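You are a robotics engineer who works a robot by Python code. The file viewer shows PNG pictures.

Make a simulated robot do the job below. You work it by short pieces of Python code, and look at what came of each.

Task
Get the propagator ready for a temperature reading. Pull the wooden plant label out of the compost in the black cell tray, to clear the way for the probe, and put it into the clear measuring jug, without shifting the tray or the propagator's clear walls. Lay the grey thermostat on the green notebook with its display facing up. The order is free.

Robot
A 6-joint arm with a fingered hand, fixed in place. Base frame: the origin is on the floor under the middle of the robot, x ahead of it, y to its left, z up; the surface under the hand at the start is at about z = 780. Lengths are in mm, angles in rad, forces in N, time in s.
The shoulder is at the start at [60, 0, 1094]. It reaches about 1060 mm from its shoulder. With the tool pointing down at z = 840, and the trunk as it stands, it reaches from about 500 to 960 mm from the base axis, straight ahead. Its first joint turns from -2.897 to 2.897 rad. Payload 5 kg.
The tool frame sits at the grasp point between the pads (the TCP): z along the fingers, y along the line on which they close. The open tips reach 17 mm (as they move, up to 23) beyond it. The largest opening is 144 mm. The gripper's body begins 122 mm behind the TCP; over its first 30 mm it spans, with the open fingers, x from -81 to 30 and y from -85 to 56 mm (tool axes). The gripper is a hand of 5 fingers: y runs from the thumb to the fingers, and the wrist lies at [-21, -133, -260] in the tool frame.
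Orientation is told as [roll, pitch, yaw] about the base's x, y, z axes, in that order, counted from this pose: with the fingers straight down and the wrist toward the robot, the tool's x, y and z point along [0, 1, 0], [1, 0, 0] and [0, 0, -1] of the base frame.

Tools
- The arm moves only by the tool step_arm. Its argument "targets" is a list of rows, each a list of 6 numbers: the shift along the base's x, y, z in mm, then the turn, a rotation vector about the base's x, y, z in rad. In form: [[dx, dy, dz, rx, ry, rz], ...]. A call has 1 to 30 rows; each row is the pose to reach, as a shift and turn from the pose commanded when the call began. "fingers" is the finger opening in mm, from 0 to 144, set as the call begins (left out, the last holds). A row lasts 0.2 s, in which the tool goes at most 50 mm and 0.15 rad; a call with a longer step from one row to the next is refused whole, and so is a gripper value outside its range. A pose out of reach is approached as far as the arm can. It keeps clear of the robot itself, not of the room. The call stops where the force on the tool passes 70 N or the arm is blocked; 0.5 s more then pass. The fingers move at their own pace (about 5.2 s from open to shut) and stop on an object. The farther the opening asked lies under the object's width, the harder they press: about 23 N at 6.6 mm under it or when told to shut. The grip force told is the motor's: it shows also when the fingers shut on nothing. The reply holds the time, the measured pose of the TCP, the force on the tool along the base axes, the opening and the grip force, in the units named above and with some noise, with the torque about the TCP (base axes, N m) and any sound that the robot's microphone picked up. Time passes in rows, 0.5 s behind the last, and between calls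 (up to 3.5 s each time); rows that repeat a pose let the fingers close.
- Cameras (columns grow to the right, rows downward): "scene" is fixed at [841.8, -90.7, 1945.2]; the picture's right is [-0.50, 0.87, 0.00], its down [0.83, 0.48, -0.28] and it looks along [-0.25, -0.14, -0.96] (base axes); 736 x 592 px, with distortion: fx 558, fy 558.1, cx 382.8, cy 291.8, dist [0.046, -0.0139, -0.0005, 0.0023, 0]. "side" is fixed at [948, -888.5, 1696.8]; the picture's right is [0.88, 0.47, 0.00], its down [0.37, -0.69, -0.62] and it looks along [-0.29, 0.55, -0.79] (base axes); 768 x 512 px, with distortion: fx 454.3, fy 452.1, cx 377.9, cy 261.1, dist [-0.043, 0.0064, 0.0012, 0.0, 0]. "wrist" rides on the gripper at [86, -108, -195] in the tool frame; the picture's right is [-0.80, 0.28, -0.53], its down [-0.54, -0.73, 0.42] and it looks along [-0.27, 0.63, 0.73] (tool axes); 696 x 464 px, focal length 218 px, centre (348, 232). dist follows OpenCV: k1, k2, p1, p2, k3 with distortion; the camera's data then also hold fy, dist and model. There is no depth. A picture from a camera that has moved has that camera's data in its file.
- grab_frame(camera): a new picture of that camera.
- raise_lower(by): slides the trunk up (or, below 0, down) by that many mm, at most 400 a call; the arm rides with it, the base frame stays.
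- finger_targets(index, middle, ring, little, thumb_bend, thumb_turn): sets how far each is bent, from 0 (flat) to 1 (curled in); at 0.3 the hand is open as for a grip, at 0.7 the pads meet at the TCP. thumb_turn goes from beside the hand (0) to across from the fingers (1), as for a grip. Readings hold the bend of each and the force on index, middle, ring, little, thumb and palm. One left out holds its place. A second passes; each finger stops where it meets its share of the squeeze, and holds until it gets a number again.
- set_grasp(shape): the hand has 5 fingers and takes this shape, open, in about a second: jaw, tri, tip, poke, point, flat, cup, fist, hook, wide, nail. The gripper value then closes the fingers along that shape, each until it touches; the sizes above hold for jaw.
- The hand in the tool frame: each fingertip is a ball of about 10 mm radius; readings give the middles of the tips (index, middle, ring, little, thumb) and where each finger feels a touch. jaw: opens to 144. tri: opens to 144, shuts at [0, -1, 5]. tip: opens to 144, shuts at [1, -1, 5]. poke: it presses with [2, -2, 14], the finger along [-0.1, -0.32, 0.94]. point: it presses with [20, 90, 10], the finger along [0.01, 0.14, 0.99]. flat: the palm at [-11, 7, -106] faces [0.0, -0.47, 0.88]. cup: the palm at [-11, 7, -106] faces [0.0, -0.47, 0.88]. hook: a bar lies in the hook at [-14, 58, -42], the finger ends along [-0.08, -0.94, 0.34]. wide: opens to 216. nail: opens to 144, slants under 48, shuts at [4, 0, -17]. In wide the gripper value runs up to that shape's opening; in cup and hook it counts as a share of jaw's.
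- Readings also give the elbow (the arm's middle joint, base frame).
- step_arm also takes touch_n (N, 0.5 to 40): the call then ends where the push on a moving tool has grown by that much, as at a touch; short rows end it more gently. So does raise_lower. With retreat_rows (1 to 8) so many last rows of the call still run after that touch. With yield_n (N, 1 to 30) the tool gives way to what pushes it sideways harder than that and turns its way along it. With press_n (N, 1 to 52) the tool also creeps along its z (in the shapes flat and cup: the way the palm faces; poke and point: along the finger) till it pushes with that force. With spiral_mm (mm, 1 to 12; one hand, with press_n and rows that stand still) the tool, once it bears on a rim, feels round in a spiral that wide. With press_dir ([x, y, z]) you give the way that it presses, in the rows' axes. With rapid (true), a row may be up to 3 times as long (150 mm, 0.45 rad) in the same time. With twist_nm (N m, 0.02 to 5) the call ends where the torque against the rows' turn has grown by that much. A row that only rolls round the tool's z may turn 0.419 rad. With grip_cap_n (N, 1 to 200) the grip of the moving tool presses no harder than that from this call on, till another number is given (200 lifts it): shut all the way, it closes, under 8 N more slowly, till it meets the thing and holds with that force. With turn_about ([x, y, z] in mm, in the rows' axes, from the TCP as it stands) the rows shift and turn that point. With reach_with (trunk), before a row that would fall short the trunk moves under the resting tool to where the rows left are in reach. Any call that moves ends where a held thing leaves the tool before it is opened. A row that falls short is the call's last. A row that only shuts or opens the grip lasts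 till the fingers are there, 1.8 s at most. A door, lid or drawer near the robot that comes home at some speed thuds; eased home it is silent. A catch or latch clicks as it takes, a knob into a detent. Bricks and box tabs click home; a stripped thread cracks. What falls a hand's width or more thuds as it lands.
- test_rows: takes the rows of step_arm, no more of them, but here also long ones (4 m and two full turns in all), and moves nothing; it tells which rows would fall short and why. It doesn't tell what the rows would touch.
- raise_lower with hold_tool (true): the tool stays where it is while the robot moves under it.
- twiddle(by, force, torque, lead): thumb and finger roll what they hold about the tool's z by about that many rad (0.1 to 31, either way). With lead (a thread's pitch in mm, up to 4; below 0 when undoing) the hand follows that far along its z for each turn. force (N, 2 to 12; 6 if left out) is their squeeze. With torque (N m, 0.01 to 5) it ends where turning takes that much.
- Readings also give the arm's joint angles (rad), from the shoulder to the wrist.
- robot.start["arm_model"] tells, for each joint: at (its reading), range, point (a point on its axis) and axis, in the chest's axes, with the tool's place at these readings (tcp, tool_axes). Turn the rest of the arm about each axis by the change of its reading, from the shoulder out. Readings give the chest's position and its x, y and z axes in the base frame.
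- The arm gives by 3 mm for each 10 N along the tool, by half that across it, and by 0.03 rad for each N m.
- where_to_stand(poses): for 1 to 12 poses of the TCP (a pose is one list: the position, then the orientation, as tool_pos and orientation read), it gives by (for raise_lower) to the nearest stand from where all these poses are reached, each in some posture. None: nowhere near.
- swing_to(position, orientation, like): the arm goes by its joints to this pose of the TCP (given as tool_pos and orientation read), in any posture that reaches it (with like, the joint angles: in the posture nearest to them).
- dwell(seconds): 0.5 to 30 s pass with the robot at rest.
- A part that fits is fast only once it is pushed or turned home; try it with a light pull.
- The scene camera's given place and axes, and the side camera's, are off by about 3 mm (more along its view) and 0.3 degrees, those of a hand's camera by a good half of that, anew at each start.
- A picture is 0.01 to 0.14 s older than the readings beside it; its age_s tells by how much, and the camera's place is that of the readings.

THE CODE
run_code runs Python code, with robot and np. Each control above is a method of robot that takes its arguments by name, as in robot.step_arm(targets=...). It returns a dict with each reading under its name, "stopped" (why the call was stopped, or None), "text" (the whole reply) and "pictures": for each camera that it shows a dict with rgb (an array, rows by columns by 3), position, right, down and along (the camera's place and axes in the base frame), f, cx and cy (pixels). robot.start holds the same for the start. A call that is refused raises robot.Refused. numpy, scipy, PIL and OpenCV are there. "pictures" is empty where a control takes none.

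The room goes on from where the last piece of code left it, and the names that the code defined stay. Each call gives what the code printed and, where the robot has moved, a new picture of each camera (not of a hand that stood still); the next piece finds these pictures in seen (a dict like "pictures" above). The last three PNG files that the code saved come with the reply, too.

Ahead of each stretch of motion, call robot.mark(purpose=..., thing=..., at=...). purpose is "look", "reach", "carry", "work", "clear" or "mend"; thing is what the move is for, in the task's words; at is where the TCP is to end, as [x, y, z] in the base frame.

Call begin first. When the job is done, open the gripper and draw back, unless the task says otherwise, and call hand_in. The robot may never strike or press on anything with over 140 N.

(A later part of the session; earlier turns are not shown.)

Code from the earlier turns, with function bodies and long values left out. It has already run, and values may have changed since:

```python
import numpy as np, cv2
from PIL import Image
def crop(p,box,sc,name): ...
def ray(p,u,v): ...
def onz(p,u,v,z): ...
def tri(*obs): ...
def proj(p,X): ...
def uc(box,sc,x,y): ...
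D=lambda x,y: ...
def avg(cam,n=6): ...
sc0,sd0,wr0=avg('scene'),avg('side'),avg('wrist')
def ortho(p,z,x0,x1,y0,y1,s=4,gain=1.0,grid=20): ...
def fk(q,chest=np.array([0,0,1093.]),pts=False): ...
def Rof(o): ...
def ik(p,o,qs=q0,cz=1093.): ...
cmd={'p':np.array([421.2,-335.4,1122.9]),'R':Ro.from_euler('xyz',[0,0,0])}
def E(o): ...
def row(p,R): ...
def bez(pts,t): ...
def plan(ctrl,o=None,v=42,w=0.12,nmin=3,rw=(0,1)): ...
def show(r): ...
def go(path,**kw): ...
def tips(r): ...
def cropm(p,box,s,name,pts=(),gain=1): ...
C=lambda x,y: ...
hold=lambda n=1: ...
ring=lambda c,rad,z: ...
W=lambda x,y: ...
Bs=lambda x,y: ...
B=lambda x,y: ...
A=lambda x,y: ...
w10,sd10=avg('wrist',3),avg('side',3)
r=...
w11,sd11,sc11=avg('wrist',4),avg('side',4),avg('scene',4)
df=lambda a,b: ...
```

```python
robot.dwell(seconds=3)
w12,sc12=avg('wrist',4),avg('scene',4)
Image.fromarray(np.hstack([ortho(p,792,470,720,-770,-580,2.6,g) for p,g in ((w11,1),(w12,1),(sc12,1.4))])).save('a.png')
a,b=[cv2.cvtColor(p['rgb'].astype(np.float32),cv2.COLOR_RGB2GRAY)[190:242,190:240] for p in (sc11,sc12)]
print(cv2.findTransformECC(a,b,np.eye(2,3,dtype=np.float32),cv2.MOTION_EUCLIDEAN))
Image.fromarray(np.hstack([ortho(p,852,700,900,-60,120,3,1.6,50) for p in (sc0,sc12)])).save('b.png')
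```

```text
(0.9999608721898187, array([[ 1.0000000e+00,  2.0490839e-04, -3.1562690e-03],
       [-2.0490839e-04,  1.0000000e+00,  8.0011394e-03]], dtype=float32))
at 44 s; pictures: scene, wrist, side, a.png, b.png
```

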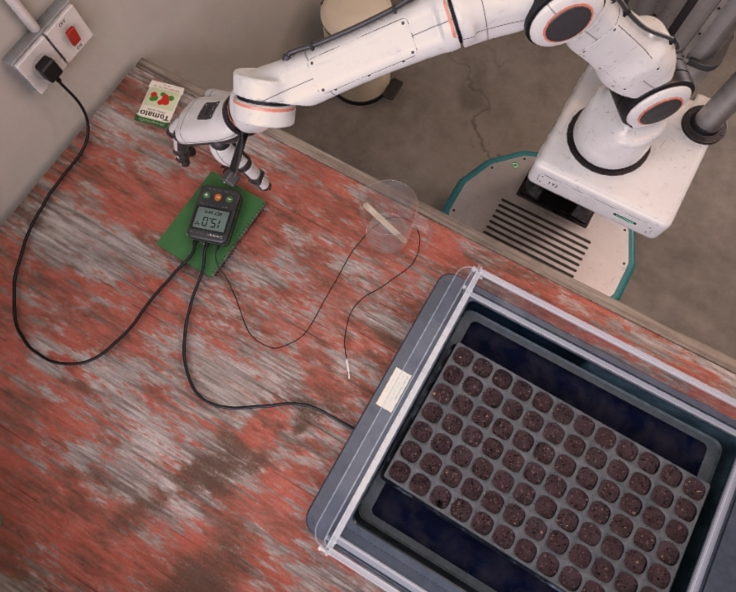

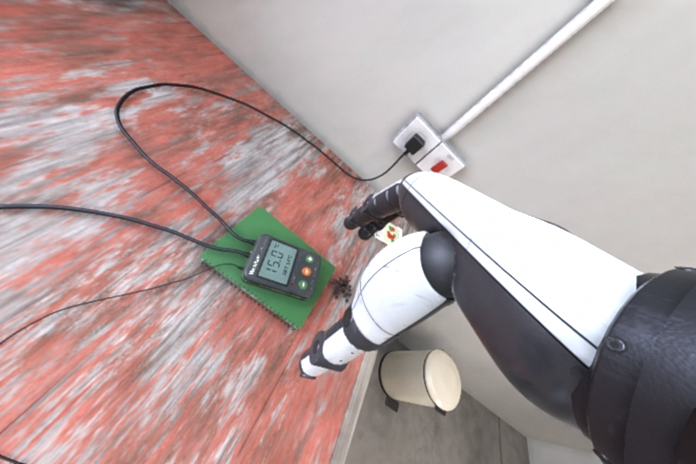

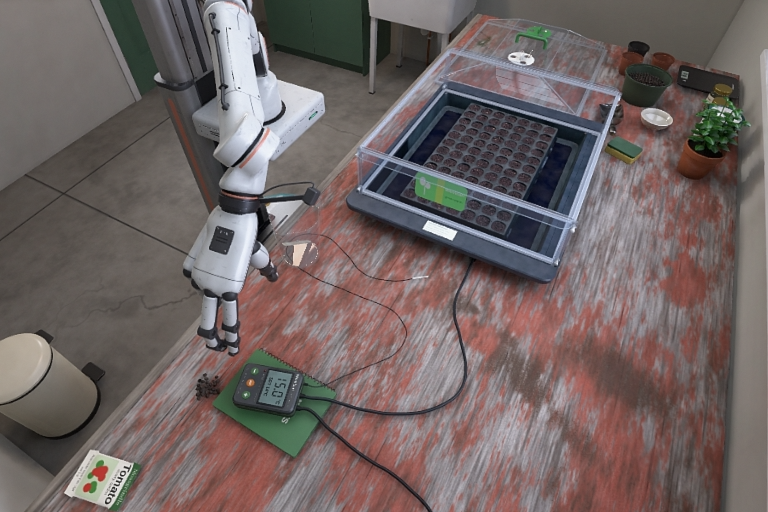

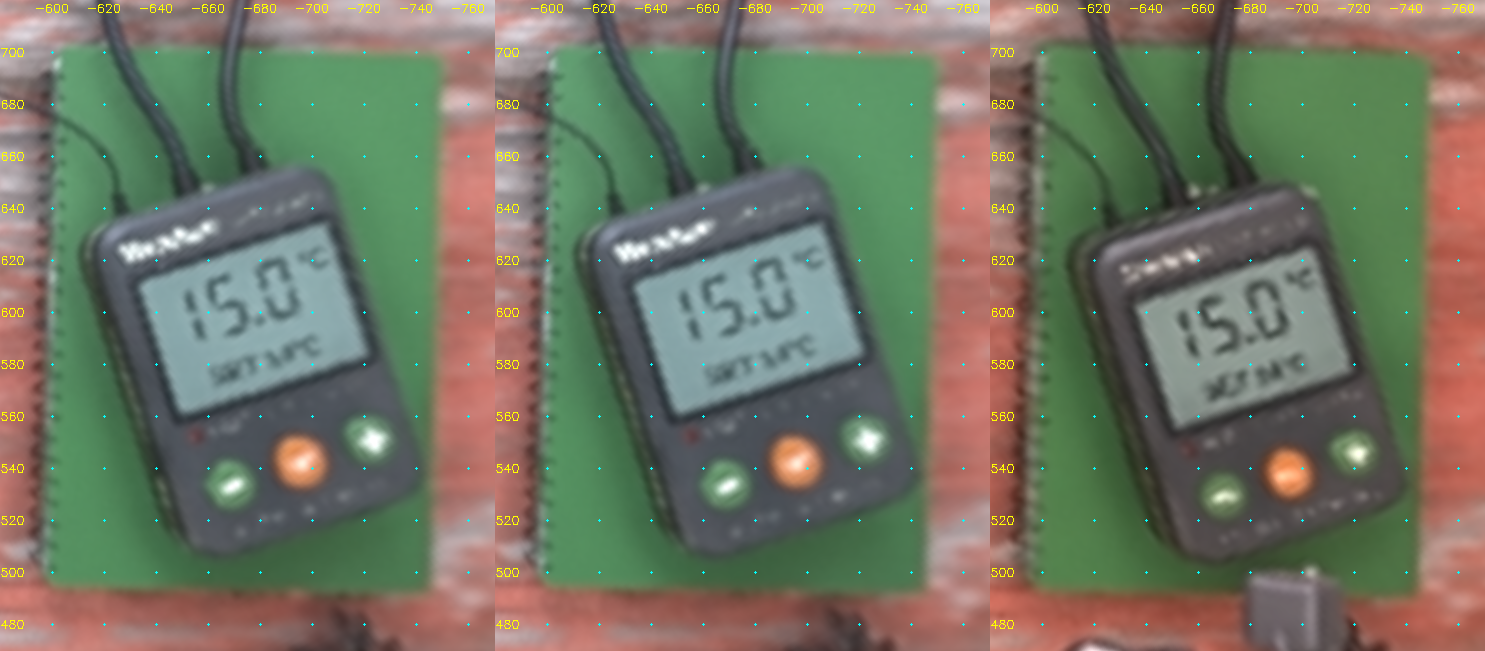

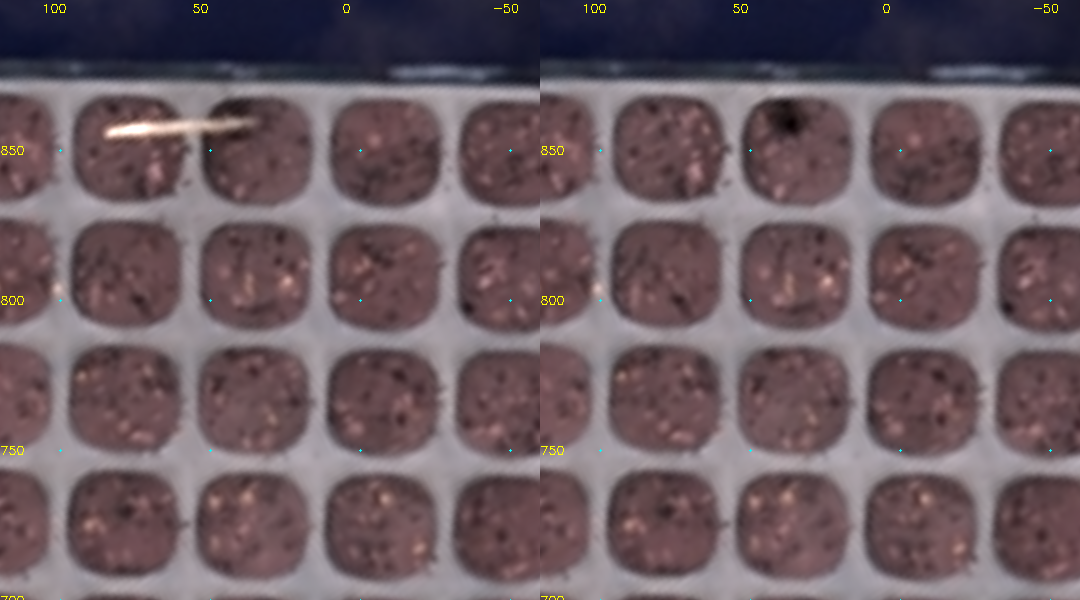

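Request:
hand_in()

```text
Handed in.
```

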